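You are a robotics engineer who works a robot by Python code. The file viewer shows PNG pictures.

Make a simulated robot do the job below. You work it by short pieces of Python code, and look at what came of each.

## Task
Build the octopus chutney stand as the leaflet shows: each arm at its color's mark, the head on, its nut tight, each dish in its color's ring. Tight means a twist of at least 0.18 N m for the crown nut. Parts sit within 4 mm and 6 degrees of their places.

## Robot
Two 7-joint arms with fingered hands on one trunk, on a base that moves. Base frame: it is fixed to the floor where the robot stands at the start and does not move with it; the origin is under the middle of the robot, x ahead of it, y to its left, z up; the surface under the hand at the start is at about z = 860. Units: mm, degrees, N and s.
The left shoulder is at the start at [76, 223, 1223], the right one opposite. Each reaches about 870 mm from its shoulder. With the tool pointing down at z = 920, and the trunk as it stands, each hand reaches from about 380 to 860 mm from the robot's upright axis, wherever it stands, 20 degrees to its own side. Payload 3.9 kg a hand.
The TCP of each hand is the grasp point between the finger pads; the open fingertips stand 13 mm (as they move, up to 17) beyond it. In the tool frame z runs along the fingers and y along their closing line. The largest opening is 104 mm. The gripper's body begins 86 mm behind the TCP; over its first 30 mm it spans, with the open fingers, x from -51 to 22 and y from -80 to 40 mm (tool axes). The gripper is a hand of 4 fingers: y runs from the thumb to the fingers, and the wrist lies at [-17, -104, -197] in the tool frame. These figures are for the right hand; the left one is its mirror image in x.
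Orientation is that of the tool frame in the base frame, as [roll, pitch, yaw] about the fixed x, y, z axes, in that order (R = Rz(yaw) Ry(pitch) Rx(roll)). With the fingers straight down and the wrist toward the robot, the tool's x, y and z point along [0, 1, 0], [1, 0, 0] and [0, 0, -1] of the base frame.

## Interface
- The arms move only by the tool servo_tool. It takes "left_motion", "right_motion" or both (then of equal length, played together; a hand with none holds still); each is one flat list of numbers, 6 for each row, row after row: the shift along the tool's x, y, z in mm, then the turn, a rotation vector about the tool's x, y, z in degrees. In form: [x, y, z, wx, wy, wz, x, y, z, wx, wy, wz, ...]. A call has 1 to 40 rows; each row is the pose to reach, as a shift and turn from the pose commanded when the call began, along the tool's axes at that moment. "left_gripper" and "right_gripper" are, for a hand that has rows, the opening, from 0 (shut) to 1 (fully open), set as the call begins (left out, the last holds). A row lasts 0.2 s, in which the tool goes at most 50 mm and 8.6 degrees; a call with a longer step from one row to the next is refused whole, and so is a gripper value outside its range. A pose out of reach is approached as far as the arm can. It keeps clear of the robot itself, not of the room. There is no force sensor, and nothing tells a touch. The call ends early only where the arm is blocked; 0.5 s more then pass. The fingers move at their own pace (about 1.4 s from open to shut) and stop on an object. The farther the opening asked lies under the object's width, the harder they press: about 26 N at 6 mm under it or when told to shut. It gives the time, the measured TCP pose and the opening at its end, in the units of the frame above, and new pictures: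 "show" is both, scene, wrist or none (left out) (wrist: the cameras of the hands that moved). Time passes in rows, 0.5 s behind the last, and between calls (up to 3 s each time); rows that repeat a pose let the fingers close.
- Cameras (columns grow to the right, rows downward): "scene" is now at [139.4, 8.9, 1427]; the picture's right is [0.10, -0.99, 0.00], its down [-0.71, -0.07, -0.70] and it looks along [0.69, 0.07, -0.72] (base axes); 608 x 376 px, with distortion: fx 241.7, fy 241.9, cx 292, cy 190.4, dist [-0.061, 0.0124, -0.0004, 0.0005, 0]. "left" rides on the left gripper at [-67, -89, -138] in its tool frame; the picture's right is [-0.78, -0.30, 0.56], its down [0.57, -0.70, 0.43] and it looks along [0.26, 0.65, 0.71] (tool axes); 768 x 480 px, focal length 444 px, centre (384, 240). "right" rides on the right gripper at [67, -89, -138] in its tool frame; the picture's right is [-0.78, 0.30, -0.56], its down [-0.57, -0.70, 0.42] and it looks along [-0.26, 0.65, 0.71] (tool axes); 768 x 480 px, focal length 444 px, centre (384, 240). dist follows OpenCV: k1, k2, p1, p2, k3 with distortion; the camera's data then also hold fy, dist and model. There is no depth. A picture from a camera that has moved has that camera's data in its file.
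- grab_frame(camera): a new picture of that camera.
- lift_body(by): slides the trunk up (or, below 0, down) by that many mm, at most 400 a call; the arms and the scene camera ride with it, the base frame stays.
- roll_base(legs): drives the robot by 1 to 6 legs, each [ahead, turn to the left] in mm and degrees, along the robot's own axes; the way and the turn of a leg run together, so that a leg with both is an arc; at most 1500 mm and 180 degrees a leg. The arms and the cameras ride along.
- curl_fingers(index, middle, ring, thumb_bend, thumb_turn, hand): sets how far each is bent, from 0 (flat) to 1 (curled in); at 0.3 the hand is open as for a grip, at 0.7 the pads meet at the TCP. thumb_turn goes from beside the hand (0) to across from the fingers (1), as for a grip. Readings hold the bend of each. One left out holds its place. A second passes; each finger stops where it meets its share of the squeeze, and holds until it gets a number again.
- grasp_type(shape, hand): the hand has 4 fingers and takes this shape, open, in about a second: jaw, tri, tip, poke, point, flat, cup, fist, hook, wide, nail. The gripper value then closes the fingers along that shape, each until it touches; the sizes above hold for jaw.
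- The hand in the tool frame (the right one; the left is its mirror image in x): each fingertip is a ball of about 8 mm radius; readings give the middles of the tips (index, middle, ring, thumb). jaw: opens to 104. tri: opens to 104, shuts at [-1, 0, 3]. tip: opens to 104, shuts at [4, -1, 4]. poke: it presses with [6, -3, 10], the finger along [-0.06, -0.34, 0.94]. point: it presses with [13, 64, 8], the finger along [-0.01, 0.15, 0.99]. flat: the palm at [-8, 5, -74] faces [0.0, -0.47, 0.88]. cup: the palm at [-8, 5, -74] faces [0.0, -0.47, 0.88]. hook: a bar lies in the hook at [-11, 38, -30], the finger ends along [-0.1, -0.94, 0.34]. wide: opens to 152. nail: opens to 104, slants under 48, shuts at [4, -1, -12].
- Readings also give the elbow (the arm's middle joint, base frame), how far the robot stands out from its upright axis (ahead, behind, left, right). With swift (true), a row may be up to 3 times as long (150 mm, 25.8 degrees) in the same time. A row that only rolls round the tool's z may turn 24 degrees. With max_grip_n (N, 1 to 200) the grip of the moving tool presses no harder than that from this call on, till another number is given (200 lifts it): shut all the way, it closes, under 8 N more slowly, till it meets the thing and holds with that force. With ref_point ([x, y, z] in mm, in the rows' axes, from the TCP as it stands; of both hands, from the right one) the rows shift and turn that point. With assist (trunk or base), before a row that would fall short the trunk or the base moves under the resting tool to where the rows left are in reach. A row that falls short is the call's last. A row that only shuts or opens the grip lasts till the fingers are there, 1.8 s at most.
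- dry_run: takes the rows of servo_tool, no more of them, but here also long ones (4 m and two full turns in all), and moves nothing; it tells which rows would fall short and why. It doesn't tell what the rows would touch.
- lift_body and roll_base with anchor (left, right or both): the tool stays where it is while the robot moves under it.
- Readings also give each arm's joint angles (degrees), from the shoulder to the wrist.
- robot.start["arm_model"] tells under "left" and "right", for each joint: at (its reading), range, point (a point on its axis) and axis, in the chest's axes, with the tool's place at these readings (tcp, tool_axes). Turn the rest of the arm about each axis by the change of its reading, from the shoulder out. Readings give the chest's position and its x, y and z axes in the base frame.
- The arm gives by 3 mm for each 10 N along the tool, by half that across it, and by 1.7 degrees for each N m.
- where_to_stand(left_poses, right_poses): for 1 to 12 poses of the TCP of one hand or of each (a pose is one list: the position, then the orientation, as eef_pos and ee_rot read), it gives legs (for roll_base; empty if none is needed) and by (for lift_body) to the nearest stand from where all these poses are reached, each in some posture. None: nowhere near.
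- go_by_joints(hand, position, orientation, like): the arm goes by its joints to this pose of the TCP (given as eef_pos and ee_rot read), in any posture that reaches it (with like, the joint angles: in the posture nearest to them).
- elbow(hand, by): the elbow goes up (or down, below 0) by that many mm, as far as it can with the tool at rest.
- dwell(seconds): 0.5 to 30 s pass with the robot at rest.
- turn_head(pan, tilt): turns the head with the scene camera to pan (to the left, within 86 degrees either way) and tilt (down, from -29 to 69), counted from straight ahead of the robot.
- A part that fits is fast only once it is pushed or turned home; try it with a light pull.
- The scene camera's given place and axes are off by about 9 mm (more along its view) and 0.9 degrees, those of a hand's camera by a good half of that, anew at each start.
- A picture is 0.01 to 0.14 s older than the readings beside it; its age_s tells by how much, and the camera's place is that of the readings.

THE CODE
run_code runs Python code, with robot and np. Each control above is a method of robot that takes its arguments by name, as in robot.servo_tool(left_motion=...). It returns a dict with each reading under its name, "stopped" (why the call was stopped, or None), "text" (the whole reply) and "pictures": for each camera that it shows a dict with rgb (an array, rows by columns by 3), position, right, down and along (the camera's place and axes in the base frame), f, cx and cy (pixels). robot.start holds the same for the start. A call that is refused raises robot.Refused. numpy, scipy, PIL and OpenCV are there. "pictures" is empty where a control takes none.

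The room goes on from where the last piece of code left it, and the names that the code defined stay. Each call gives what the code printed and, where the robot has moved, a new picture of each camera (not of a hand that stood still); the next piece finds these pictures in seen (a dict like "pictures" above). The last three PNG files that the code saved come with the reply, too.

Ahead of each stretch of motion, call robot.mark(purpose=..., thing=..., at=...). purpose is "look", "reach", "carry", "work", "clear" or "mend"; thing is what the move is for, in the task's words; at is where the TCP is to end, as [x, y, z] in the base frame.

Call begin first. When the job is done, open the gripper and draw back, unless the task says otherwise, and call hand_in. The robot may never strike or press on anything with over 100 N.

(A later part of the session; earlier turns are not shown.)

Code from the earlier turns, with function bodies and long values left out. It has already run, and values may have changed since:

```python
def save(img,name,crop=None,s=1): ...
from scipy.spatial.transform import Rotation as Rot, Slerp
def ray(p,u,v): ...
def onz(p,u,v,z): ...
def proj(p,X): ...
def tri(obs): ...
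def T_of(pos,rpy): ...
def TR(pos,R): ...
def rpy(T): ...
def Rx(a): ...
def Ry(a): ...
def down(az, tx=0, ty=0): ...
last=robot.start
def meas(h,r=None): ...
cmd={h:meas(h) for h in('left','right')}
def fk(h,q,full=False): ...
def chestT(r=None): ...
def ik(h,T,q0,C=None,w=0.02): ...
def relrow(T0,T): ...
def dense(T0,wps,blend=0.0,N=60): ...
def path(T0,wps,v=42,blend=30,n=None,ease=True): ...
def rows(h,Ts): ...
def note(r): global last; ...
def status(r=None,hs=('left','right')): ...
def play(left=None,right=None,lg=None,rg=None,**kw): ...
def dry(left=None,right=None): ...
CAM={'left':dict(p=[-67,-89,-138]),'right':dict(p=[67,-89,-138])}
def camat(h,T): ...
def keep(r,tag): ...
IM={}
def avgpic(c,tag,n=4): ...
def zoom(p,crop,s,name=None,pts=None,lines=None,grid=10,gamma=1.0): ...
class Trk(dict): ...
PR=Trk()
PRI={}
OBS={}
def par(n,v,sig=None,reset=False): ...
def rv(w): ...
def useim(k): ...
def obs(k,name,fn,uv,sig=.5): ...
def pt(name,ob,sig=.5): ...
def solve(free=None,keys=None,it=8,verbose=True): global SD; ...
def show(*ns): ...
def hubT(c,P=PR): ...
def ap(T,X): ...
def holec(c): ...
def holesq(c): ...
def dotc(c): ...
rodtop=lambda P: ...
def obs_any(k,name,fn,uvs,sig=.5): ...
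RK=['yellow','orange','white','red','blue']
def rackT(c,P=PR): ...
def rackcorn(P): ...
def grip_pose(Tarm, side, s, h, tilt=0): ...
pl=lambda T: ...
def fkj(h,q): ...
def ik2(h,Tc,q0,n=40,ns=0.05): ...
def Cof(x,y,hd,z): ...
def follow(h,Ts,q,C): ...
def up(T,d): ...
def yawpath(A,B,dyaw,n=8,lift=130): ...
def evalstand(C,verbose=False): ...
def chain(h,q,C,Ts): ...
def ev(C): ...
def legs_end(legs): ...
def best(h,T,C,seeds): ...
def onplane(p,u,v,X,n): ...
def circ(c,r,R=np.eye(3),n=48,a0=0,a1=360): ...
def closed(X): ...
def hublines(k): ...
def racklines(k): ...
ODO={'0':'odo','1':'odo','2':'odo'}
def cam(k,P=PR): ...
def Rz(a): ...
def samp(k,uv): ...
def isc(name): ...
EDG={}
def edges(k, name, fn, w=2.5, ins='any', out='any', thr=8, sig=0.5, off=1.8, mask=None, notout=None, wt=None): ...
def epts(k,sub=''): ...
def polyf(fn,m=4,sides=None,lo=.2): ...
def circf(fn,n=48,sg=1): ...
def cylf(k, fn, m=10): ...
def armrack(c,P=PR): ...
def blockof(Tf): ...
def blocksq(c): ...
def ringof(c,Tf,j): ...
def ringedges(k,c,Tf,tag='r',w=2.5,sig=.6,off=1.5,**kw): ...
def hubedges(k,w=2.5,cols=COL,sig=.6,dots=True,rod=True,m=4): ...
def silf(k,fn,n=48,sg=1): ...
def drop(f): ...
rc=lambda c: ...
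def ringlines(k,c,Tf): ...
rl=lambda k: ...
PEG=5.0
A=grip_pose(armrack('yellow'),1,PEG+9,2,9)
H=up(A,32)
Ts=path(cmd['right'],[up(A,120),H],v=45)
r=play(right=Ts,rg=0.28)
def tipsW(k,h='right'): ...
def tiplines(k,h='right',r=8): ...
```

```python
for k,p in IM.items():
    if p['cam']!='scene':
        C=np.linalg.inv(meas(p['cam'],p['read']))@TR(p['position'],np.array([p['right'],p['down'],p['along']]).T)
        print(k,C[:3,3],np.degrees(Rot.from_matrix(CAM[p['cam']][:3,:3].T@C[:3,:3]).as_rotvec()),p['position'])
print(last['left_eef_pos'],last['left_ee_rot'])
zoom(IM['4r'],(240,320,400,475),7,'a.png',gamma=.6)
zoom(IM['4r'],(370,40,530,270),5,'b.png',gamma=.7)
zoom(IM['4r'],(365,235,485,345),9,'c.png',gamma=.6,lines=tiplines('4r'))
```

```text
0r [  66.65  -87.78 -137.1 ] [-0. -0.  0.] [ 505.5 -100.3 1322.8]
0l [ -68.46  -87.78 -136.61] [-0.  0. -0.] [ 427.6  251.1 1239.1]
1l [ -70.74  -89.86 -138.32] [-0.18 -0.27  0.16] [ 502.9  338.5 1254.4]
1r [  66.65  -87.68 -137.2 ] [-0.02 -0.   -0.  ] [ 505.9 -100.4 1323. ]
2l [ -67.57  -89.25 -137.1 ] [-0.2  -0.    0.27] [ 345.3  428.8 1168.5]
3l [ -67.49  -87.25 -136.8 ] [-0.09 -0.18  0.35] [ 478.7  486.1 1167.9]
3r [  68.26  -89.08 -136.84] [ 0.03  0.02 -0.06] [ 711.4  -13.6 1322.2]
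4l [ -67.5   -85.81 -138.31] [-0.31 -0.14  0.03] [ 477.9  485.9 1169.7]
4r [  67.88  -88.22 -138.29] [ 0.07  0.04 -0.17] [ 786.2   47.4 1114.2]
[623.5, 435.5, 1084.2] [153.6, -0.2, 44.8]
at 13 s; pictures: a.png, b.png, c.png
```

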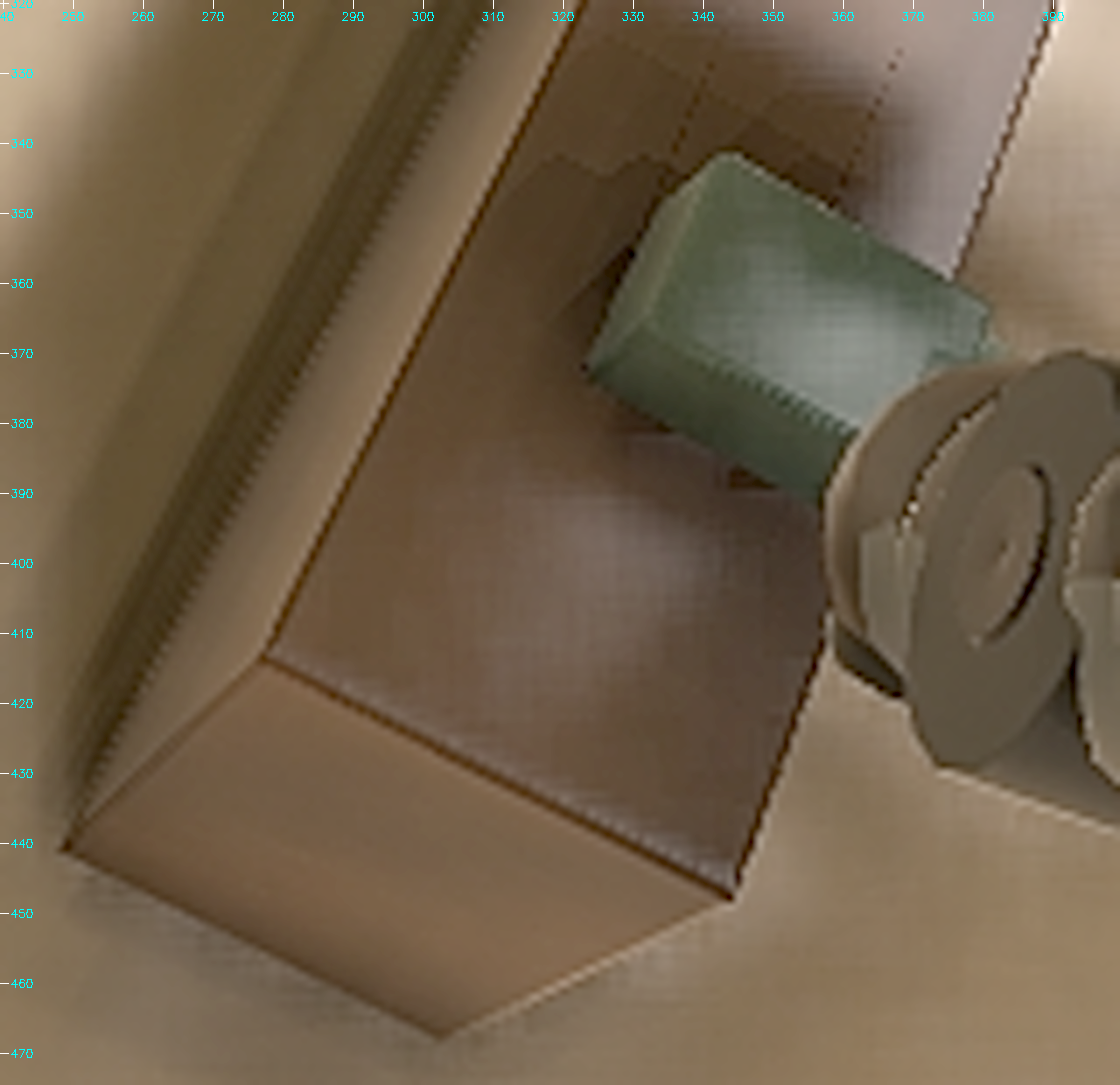

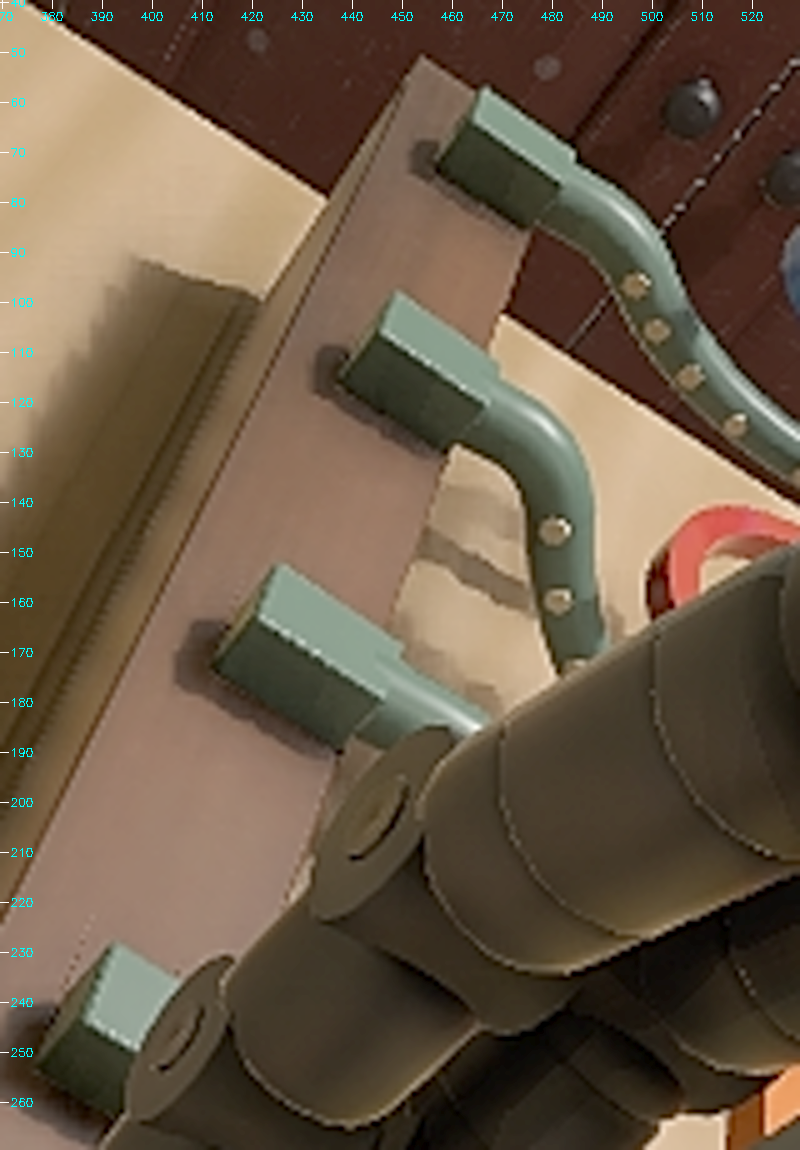

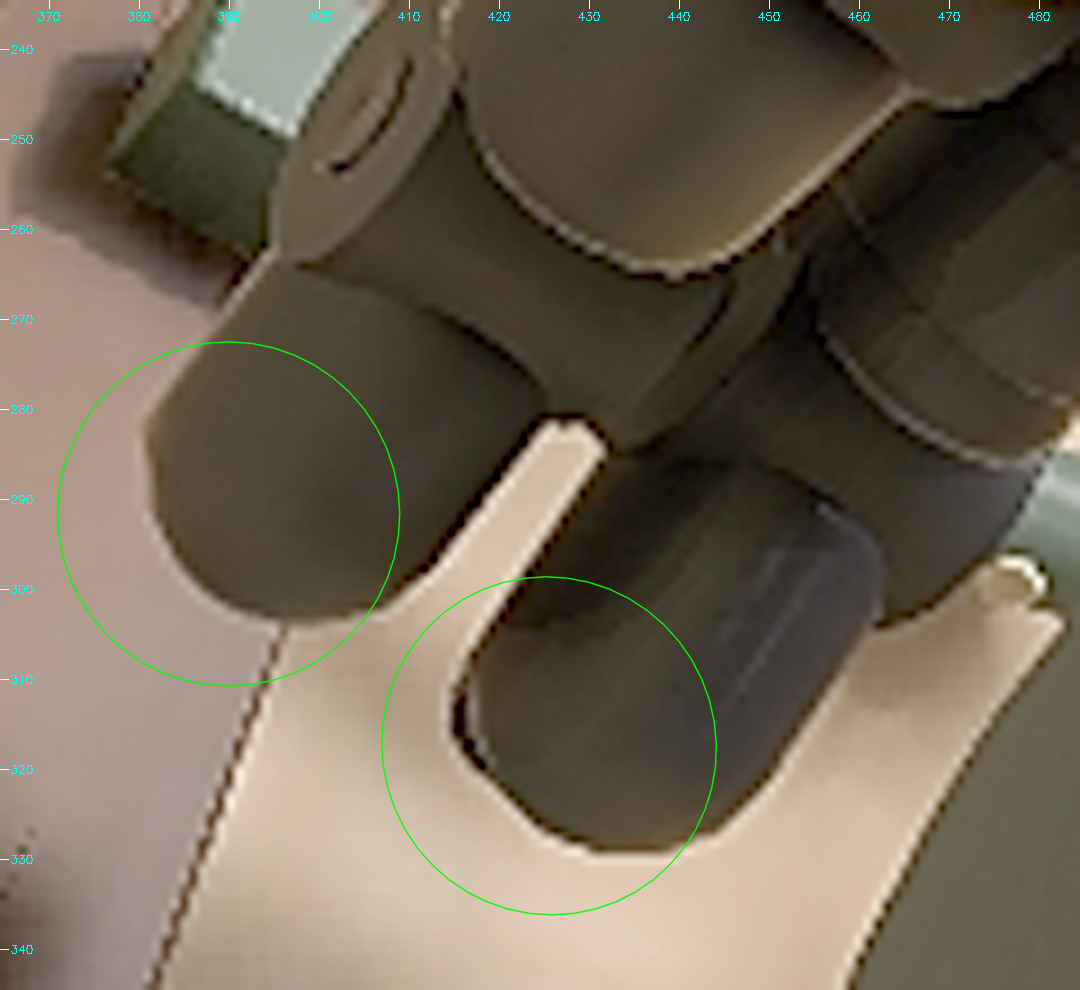

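```python
def avgT(Ts,w=None):
    return TR(np.average([T[:3,3] for T in Ts],0,w),Rot.from_matrix([T[:3,:3] for T in Ts]).mean(w).as_matrix())
def rawC(p):
    R=np.array([p['right'],p['down'],p['along']]).T
    return TR(p['position'],Rot.from_matrix(R).as_matrix())
for h in CAM:
    Cs=[np.linalg.inv(meas(h,p['read']))@rawC(p) for p in IM.values() if p['cam']==h]
    CAM[h]=avgT(Cs);CAM[h][:3,3]=[67 if h=='right' else -67,-89,-138];print(h,avgT(Cs)[:3,3])
def dT(d):return TR(d[:3],rv(d[3:]))
def handT(k,P=PR):
    p=IM[k]
    if 'T0' not in p:p['T0']=avgT([meas(p['cam'],p['read']),rawC(p)@np.linalg.inv(CAM[p['cam']])],[.6,.4]) if p['cam']!='scene' else rawC(p)
    T=p['T0']
    if 'e_'+k in P:T=T@dT(P['e_'+k])
    if p['tag'] in ODO:
        o=P[ODO[p['tag']]];T=TR([o[0],o[1],0],Rz(o[2]))@T
    return T
def cam(k,P=PR):
    p=IM[k];C=handT(k,P)
    if p['cam']!='scene':C=C@CAM[p['cam']]
    C=C@dT(P['cam_'+p['cam']]);q={a:p[a] for a in('f','cx','cy','fy','dist') if a in p}
    q.update(position=C[:3,3],right=C[:3,0],down=C[:3,1],along=C[:3,2]);return q
def useim(k): par('e_'+k,np.zeros(6),[.45,.45,.45,.11,.11,.11])
for n in list(PR):
    if n.startswith('e_'):PR[n][:]=0;PRI[n]=(np.zeros(6),np.array([.45,.45,.45,.11,.11,.11]))
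par('blockh',[12],2)
def box(Tf):
    def f(P):
        a=np.array([[0,-1,0],[0,1,0],[1,1,0],[1,-1,0]])*[P['rackg'][1],P['rackg'][2],0]
        return ap(Tf(P),np.vstack([a,a-[0,0,P['blockh'][0]]]))
    return f
onrack=lambda c:(lambda P:armrack(c,P))
def sel(fn,idx):return lambda P:fn(P)[idx]
def rack8(P):
    a=P['rackb'];T=rackT('yellow',P);X=ap(T,[[a[0],a[2],0],[a[1],a[2],0],[a[1],a[3],0],[a[0],a[3],0]]*2)
    X[:4,2]=a[4];X[4:,2]=P['ztab'][0];return X
obs('4r','rackb',sel(rack8,[0,1,3,4,5]),[(277.2,413.3),(344.5,448),(453.7,50.3),(248,441),(302.7,468)],.6)
obs('4r','byellow',sel(box(onrack('yellow')),[0,1,2,4]),[(331.5,365),(343.5,340.7),(381.3,363.8),(323,372)],.7)
obs('4r','borange',sel(box(onrack('orange')),[0,1,4]),[(385.8,243.5),(392.5,228),(376.3,253)],.7)
obs('4r','bwhite',sel(box(onrack('white')),[0,1,2,3,4,7]),[(421,162),(425.5,152),(450,169),(447,179),(412,172),(438,189.7)],.7)
obs('4r','bred',sel(box(onrack('red')),[0,1,2,3,4,7]),[(446,105),(449.2,97.7),(469.3,112.7),(467.5,120),(437.5,114.7),(459,130)],.7)
obs('4r','bblue',sel(box(onrack('blue')),[0,1,2,3,4,7]),[(464.3,62),(466.7,56.7),(484.7,70),(483,75.5),(456.7,71.7),(475,85.3)],.7)
obs('3l','rackb2',sel(rack8,[4]),[(607,150.3)],.7)
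obs('4l','rackb',sel(rack8,[0,4,5]),[(584,116.5),(605.7,151.3),(630.3,140.7)],.7)
OBS[('x','block_on_rack')]=lambda P:np.array([(P['rack'][2]-P['blockh'][0]-P['rackb'][4])/.2])
obs('3r','d_yellow',lambda P:P['d_yellow'],(365.7,417.5),1.5)
solve()
for it in range(2):
    hubedges('4l',3 if it==0 else 2)
    ringedges('4r','blue',onrack('blue'),w=3,sig=.8);ringedges('4r','yellow',onrack('yellow'),w=4,sig=.8)
    solve(it=4)
show('cam_scene','cam_left','cam_right','odo','hub','hubg','ztab','rack','rackg','rackb','blockh','ringg',*['arm_'+c for c in RK],'rp_yellow','e_4r')
def tipsW(k,h='right'):
    kk=k[:-1]+h[0];rd=IM[k]['read'];return ap(handT(kk) if kk in IM else meas(h,rd),rd[h+'_fingertips'])
def boxlines(k,Tf):
    X=proj(cam(k),box(Tf)(PR));return [X[[0,1,2,3,0,4,5,6,7,4]],X[[1,5]],X[[2,6]],X[[3,7]]]
zoom(IM['4r'],(240,200,520,480),4,'a.png',lines=racklines('4r')+rl('4r')+tiplines('4r'),grid=20,gamma=.7)
zoom(IM['4l'],(550,20,640,120),10,'b.png',lines=racklines('4l')+tiplines('4l'),grid=20,gamma=.6)
print(ap(np.linalg.inv(armrack('yellow')),tipsW('4r')))
```

```text
left [ -68.35  -87.99 -137.43]
right [  67.36  -88.19 -137.36]
worst [(('1r', 'rcyellow'), 1.4), (('1r', 'rcorange'), 1.3), (('3l', 'bwhite'), 1.1), (('1s', 'hblue'), 1.0), (('1r', 'rring0blue'), 1.0), (('4r', 'byellow'), 1.0), (('1s', 'rackb'), 0.9), (('1r', 'rring0orange'), 0.9)]
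worst [(('4r', 'rring1yellow'), 1.8), (('1r', 'rcyellow'), 1.1), (('1r', 'rring1blue'), 1.1), (('1s', 'hblue'), 1.0), (('3l', 'bwhite'), 1.0), (('1r', 'rcorange'), 1.0), (('1r', 'rring0orange'), 1.0), (('1r', 'rring0blue'), 1.0)]
worst [(('4r', 'rring1yellow'), 1.4), (('1r', 'rcyellow'), 1.1), (('1r', 'rring1blue'), 1.1), (('1s', 'hblue'), 1.0), (('3l', 'bwhite'), 1.0), (('1r', 'rcorange'), 1.0), (('1r', 'rring0orange'), 1.0), (('1r', 'rring1orange'), 1.0)]
cam_scene [12.63  0.96 -3.71  0.27 -0.08  0.43] +- [1.97 2.39 1.67 0.22 0.16 0.13]
cam_left [-3.26 -0.08 -1.11  0.29 -0.32  0.58] +- [1.28 1.14 1.08 0.11 0.09 0.09]
cam_right [-5.68 -3.27  2.6   0.33 -0.   -0.42] +- [1.08 0.98 1.44 0.13 0.12 0.14]
odo [-0.08  0.23 -0.01] +- [0.62 0.9  0.07]
hub [602.9  186.03 931.17 201.76] +- [0.54 0.81 1.24 0.14]
hubg [21.99  5.04 37.77] +- [0.08 0.03 0.14]
ztab [862.33] +- [1.55]
rack [784.42 -45.12 933.47 196.51] +- [0.68 0.73 1.51 0.16]
rackg [75.14 20.23  6.11] +- [0.23 0.18 0.1 ]
rackb [-10.84  20.62 -30.05 329.18 922.04] +- [0.26 0.28 0.33 1.04 1.51]
blockh [11.24] +- [0.25]
ringg [30.69 24.23  0.94] +- [0.11 0.1  0.23]
arm_yellow [89.98  3.96] +- [0.3  0.67]
arm_orange [90.44 36.59] +- [0.7  1.04]
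arm_white [90.18 25.88] +- [0.74 1.11]
arm_red [89.84 -5.91] +- [0.67 1.3 ]
arm_blue [89.9  15.37] +- [0.35 0.51]
rp_yellow [-0.18  0.13  0.   -0.09  0.92 -0.21] +- [0.21 0.26 0.05 0.41 0.38 0.17]
e_4r [-0.09  0.06  0.26 -0.02 -0.1  -0.05] +- [0.44 0.44 0.41 0.09 0.1  0.09]
[[  4.99  22.5   31.08]
 [ 24.78  22.51  28.17]
 [ 52.15  -5.73  83.12]
 [ 14.16 -23.21  29.68]]
at 13 s; pictures: a.png, b.png
```

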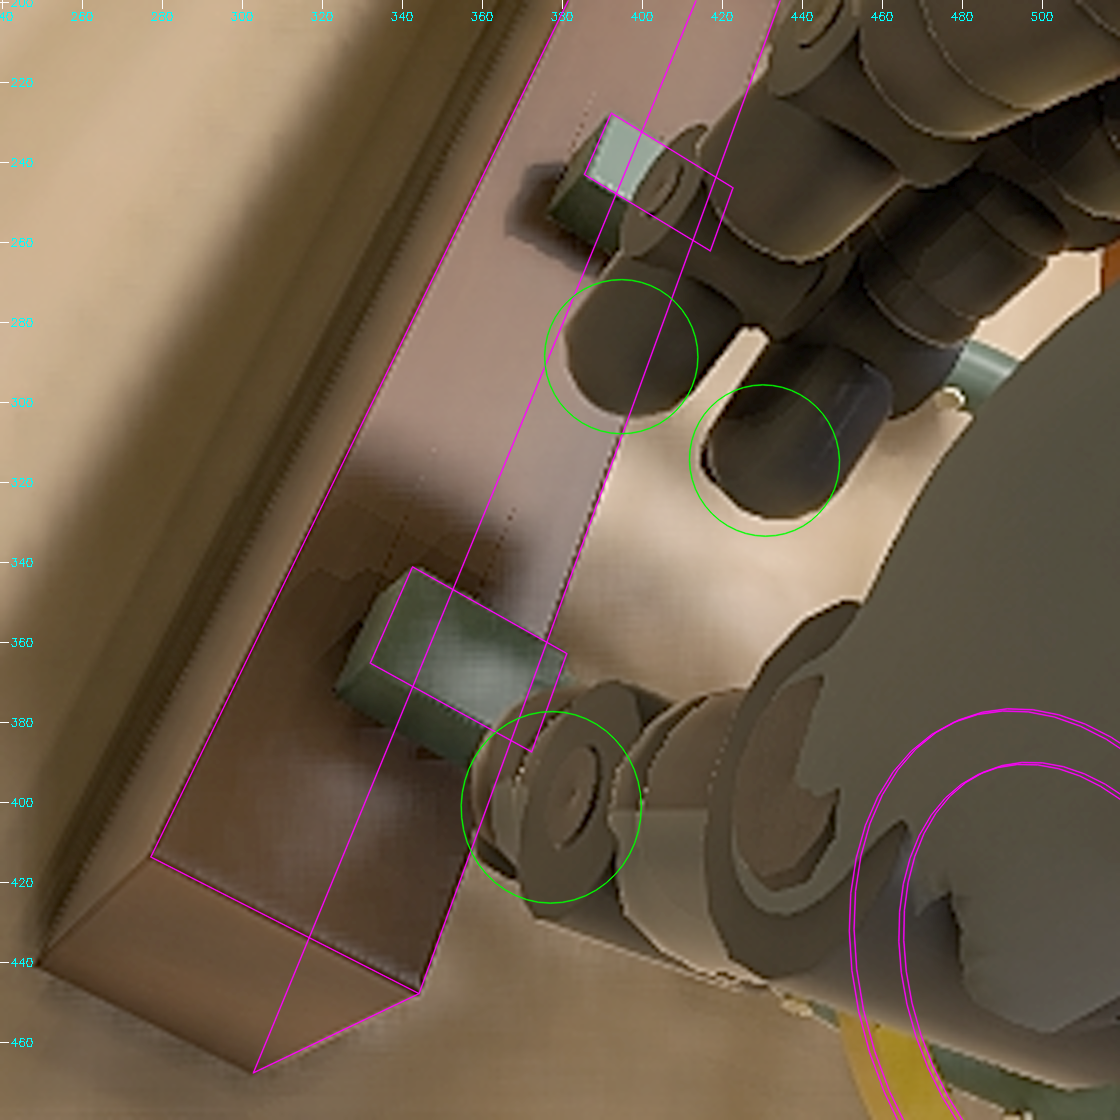

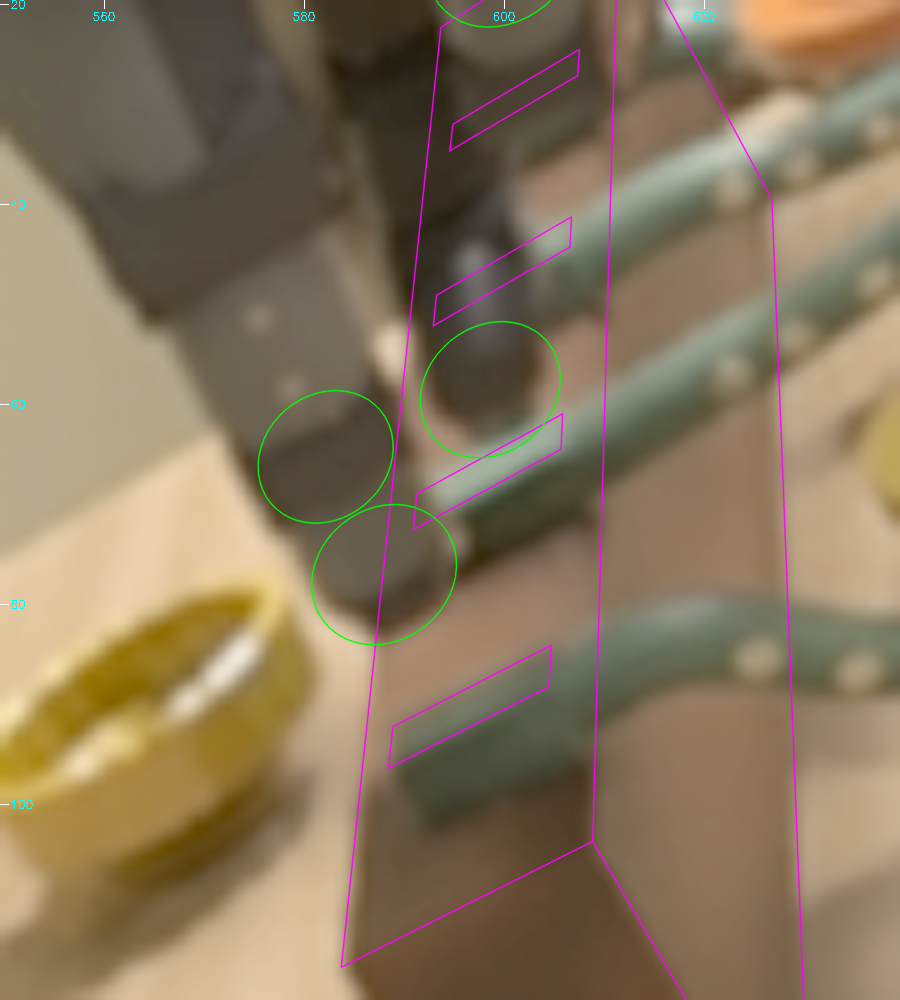

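```python
def silf(k,fn,n=48,sg=1):
    cp=cam(k)['position'];c,r,R,th=fn(PR);a=np.radians(np.arange(n)*360/n);u=np.stack([np.cos(a),np.sin(a),0*a],1)
    d=cp-(c+r*u@R.T);d/=np.linalg.norm(d,axis=1)[:,None]
    top=(d*(sg*u@R.T)).sum(1)<0.12
    g=circf(lambda P:fn(P)[:3],n,sg)
    def f(P):
        X,T,O=g(P);return X[top],T[top],O[top]
    return f
for it in range(2):
    for k in('1r','3s'):
        o=[ringedges(k,c,onrack(c),w=2 if k[1]!='s' else 1.3,off=1.5 if k[1]!='s' else 1.0,sig=.7 if k[1]!='s' else 1.2) for c in RK]
    ringedges('4r','blue',onrack('blue'),w=2,sig=.7);ringedges('4r','yellow',onrack('yellow'),w=3,sig=.7)
    drop(lambda k:k[1].startswith('rc') and k[0]=='1r')
    solve(it=4)
PR['ringg'][2]=5
show('cam_right','ztab','rack','rackg','blockh','ringg',*['arm_'+c for c in RK],'rp_yellow')
print(ap(np.linalg.inv(armrack('yellow')),tipsW('4r')))
BIAS={'right':np.eye(4),'left':np.eye(4)}
def sync(k):
    # the commanded pose is henceforth counted as the fitted true pose of that picture
    h=IM[k]['cam'];T=handT(k);print('sync',h,T[:3,3]-cmd[h][:3,3],np.degrees(Rot.from_matrix(T[:3,:3]@cmd[h][:3,:3].T).as_rotvec()));cmd[h]=T.copy()
sync('4r')
A=grip_pose(rackT('yellow'),1,PEG+9.5,1.0,9)
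print('tips at grip',ap(np.linalg.inv(armrack('yellow'))@A,last['right_fingertips']),A[:3,3]-cmd['right'][:3,3])
r=play(right=path(cmd['right'],[A],v=14))
status(hs=['right'])
r=play(right=[A],rg=0.0)
status(hs=['right']);print(r['right_fingertips'],r['right_bend'])
for c in('left','right'):avgpic(c,'5')
zoom(IM['5r'],(240,240,520,480),4,'a.png',lines=boxlines('5r',onrack('yellow'))+tiplines('5r'),grid=20,gamma=.7)
zoom(IM['5l'],(550,0,730,130),7,'b.png',lines=boxlines('5l',onrack('yellow')),grid=20,gamma=.6)
```

```text
worst [(('1s', 'hblue'), 1.0), (('3l', 'bwhite'), 1.0), (('x', 'block_on_rack'), 1.0), (('1r', 'rring0blue'), 1.0), (('1s', 'rackb'), 0.9), (('3l', 'rackb'), 0.9), (('4r', 'rring1yellow'), 0.9), (('1s', 'hred'), 0.8)]
worst [(('1s', 'hblue'), 1.0), (('3l', 'bwhite'), 1.0), (('x', 'block_on_rack'), 1.0), (('1r', 'rring0blue'), 1.0), (('1s', 'rackb'), 0.9), (('3l', 'rackb'), 0.9), (('4r', 'byellow'), 0.9), (('1s', 'hubrim'), 0.8)]
cam_right [-5.55 -3.24  2.51  0.32 -0.   -0.37] +- [1.09 0.99 1.46 0.13 0.12 0.14]
ztab [862.41] +- [1.55]
rack [784.34 -45.13 933.58 196.46] +- [0.69 0.73 1.52 0.16]
rackg [75.15 20.23  6.11] +- [0.23 0.18 0.1 ]
blockh [11.22] +- [0.25]
ringg [30.66 24.39  5.  ] +- [0.11 0.11 0.7 ]
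arm_yellow [89.65  4.53] +- [0.31 0.65]
arm_orange [89.99 37.15] +- [0.71 1.05]
arm_white [90.11 26.81] +- [0.78 1.16]
arm_red [89.56 -6.66] +- [0.67 1.31]
arm_blue [89.85 15.36] +- [0.35 0.51]
rp_yellow [-0.16  0.13  0.   -0.16  1.25 -0.16] +- [0.21 0.26 0.05 0.41 0.36 0.17]
[[  4.68  22.47  31.1 ]
 [ 24.49  22.49  28.31]
 [ 51.52  -5.85  83.37]
 [ 13.86 -23.23  29.68]]
sync right [-0.93 -0.08 -0.19] [-0.11 -0.15  0.27]
tips at grip [[  5.26  21.69  -1.09]
 [ 25.09  21.55  -3.69]
 [ 51.39  -6.83  51.7 ]
 [ 14.12 -24.08  -2.31]] [  0.03   0.98 -32.04]
t 14.5 stopped None chest [193.7, 13.1, 1219.7] base [193.6, 12.1, 8.1]
right [769.7, -51.0, 935.1] [179.9, -9.1, 16.4] w 28.1 err [-0.73 -1.76  0.52] [-0.07 -0.12 -0.07] q [81.5, 46.4, -84.5, 90.3, -117.9, 101.4, -35.0]
t 16.0 stopped None chest [194.0, 13.3, 1219.7] base [193.6, 12.1, 8.1]
right [767.9, -51.0, 935.4] [179.9, -9.1, 16.4] w 8.5 err [-2.53 -1.76  0.82] [-0.07 -0.12 -0.07] q [81.5, 46.3, -84.5, 90.3, -117.9, 101.4, -35.0]
[[7.8, 11.5, 2.8], [-11.2, 9.2, 3.0], [-29.9, -7.5, -56.1], [0.4, -12.7, 2.3]] [0.69, 0.69, 0.96, 0.66, 1.0]
at 16 s; pictures: scene, right, a.png, b.png
```

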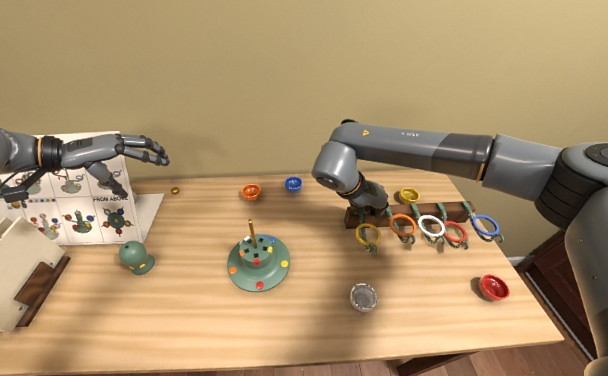

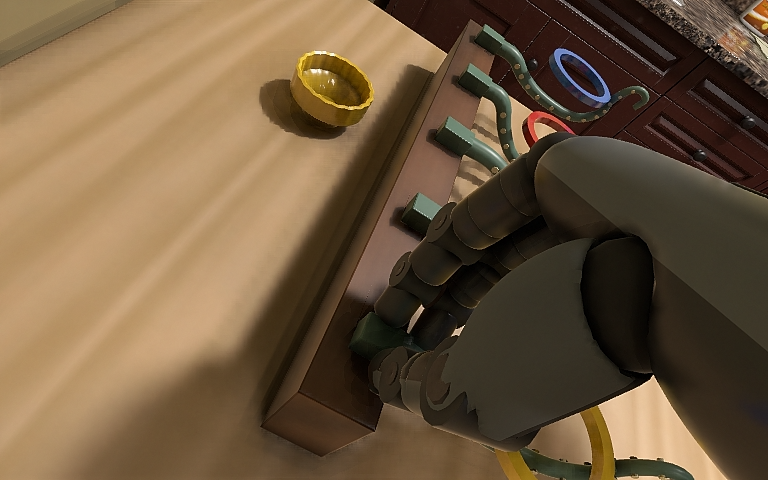

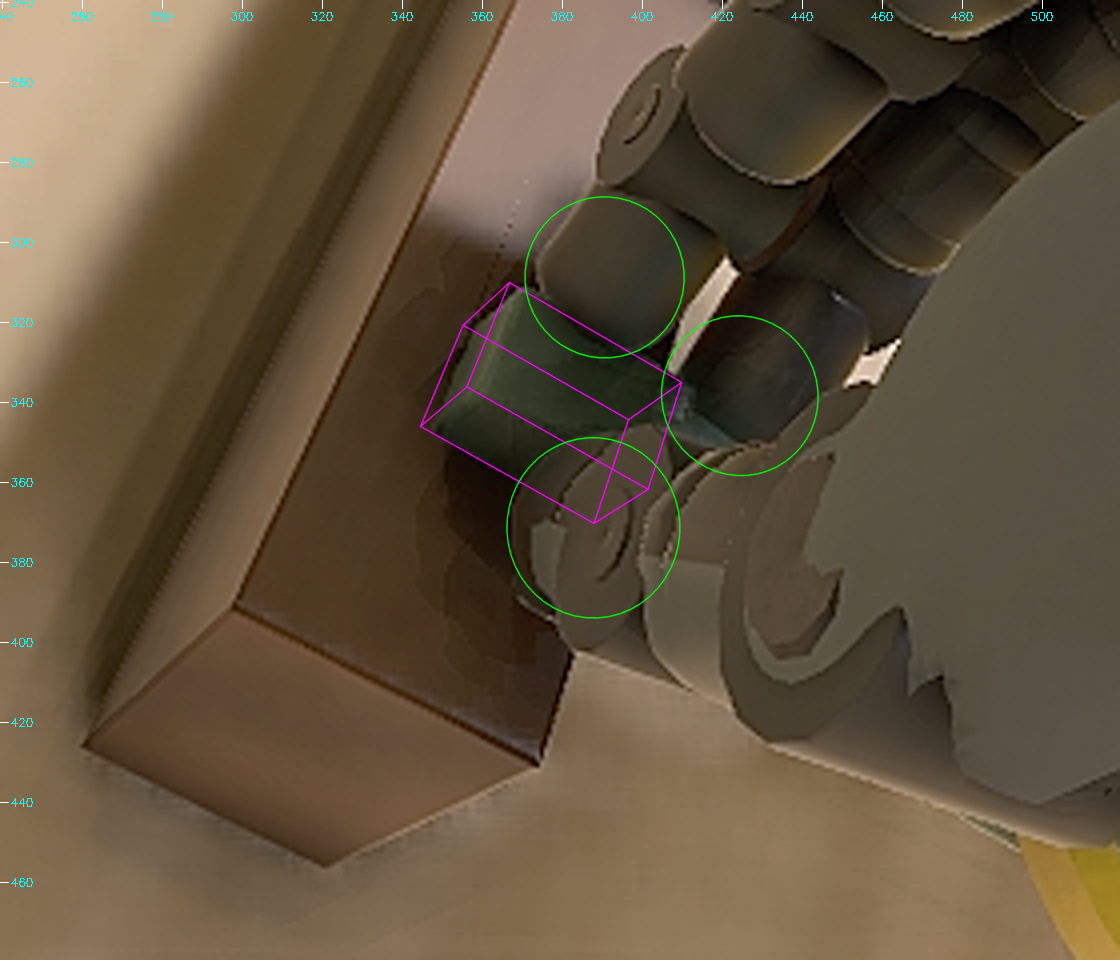

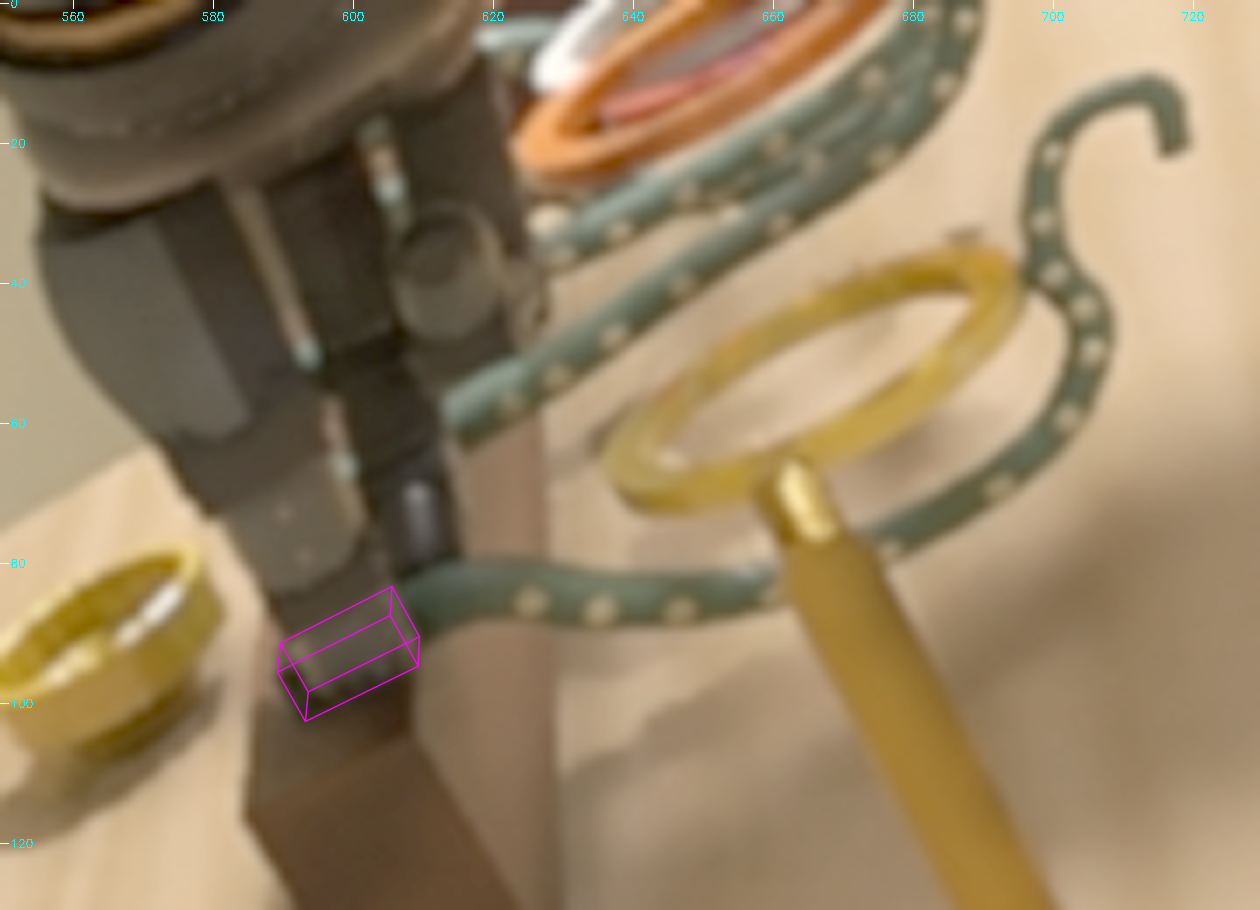

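```python
robot.mark(purpose='carry',thing='yellow arm',at=list(ap(hubT('yellow'),[9,0,13])[0]))
Ts=[up(cmd['right'],d) for d in(4,10,18,27,38,48,54)]
r=play(right=Ts);status(hs=['right']);print(r['right_fingertips'])
for c in('left','right','scene'):avgpic(c,'6')
zoom(IM['6r'],(280,260,440,440),6,'a.png',grid=10,gamma=.7)
zoom(IM['6l'],(540,0,730,130),7,'b.png',grid=20,gamma=.7)
```

```text
t 18.1 stopped None chest [195.1, 12.6, 1215.0] base [193.6, 12.1, 8.1]
right [770.2, -49.6, 989.3] [180.0, -9.2, 16.4] w 0.2 err [-0.23 -0.36  0.72] [ 0.06 -0.19 -0.06] q [88.4, 49.5, -84.6, 92.3, -112.0, 104.1, -36.8]
[[5.9, 5.6, 2.5], [-10.9, 2.1, 3.8], [-30.3, -6.8, -54.9], [0.0, -2.7, 2.1]]
at 19 s; pictures: scene, right, a.png, b.png
```

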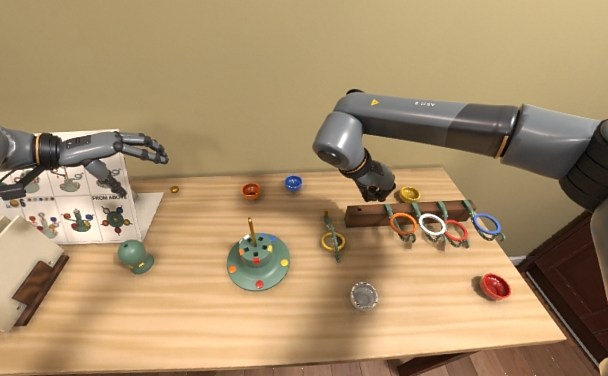

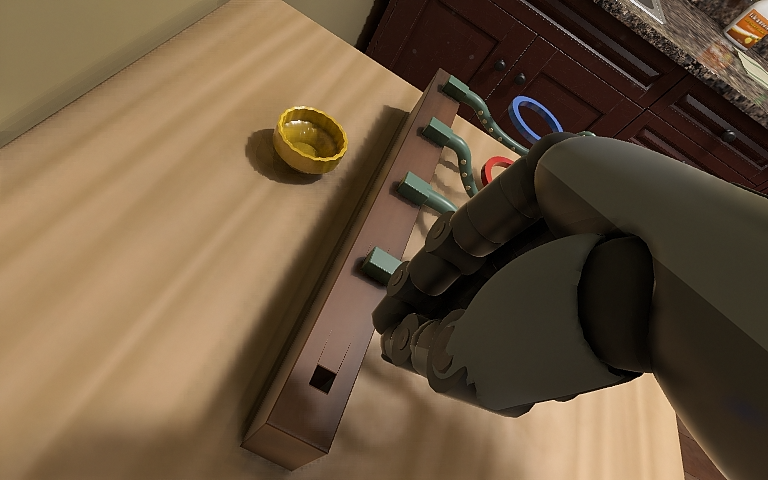

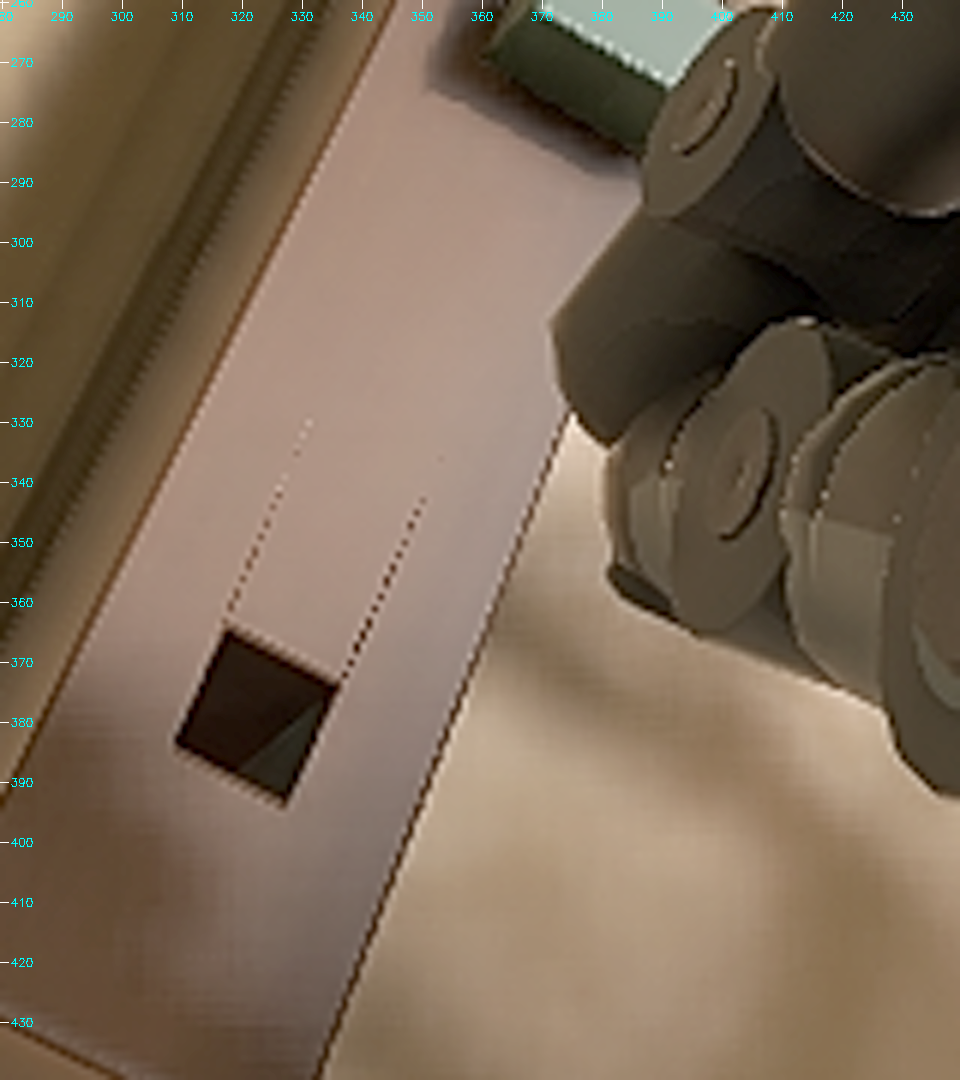

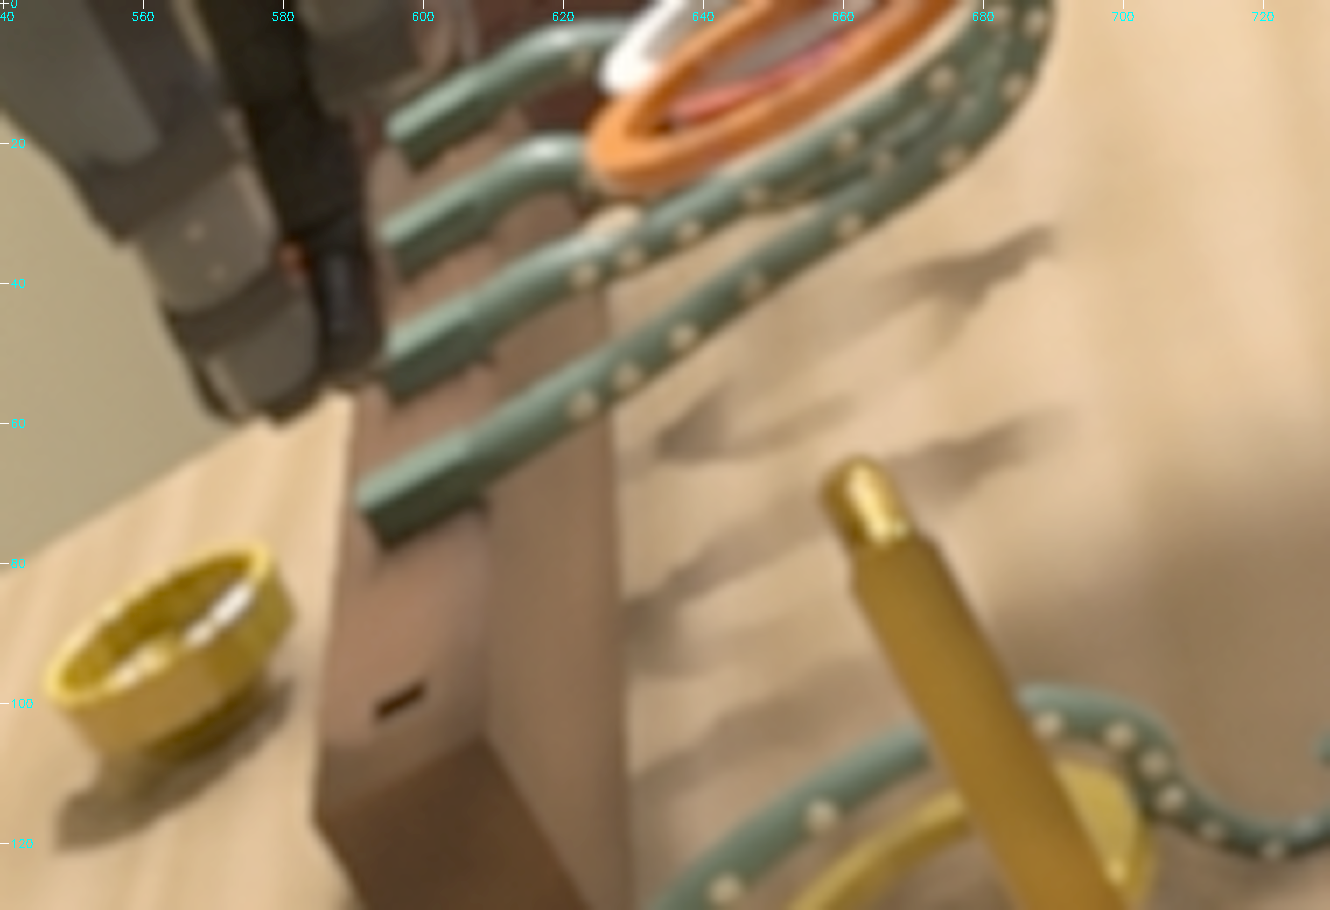

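```python
zoom(IM['6l'],(590,70,768,200),7,'a.png',grid=10,gamma=.8)
zoom(IM['6s'],(300,195,380,275),12,'b.png',grid=10,gamma=.8)
save(IM['6l']['rgb'],'c.png')
```

```text
at 19 s; pictures: a.png, b.png, c.png
```

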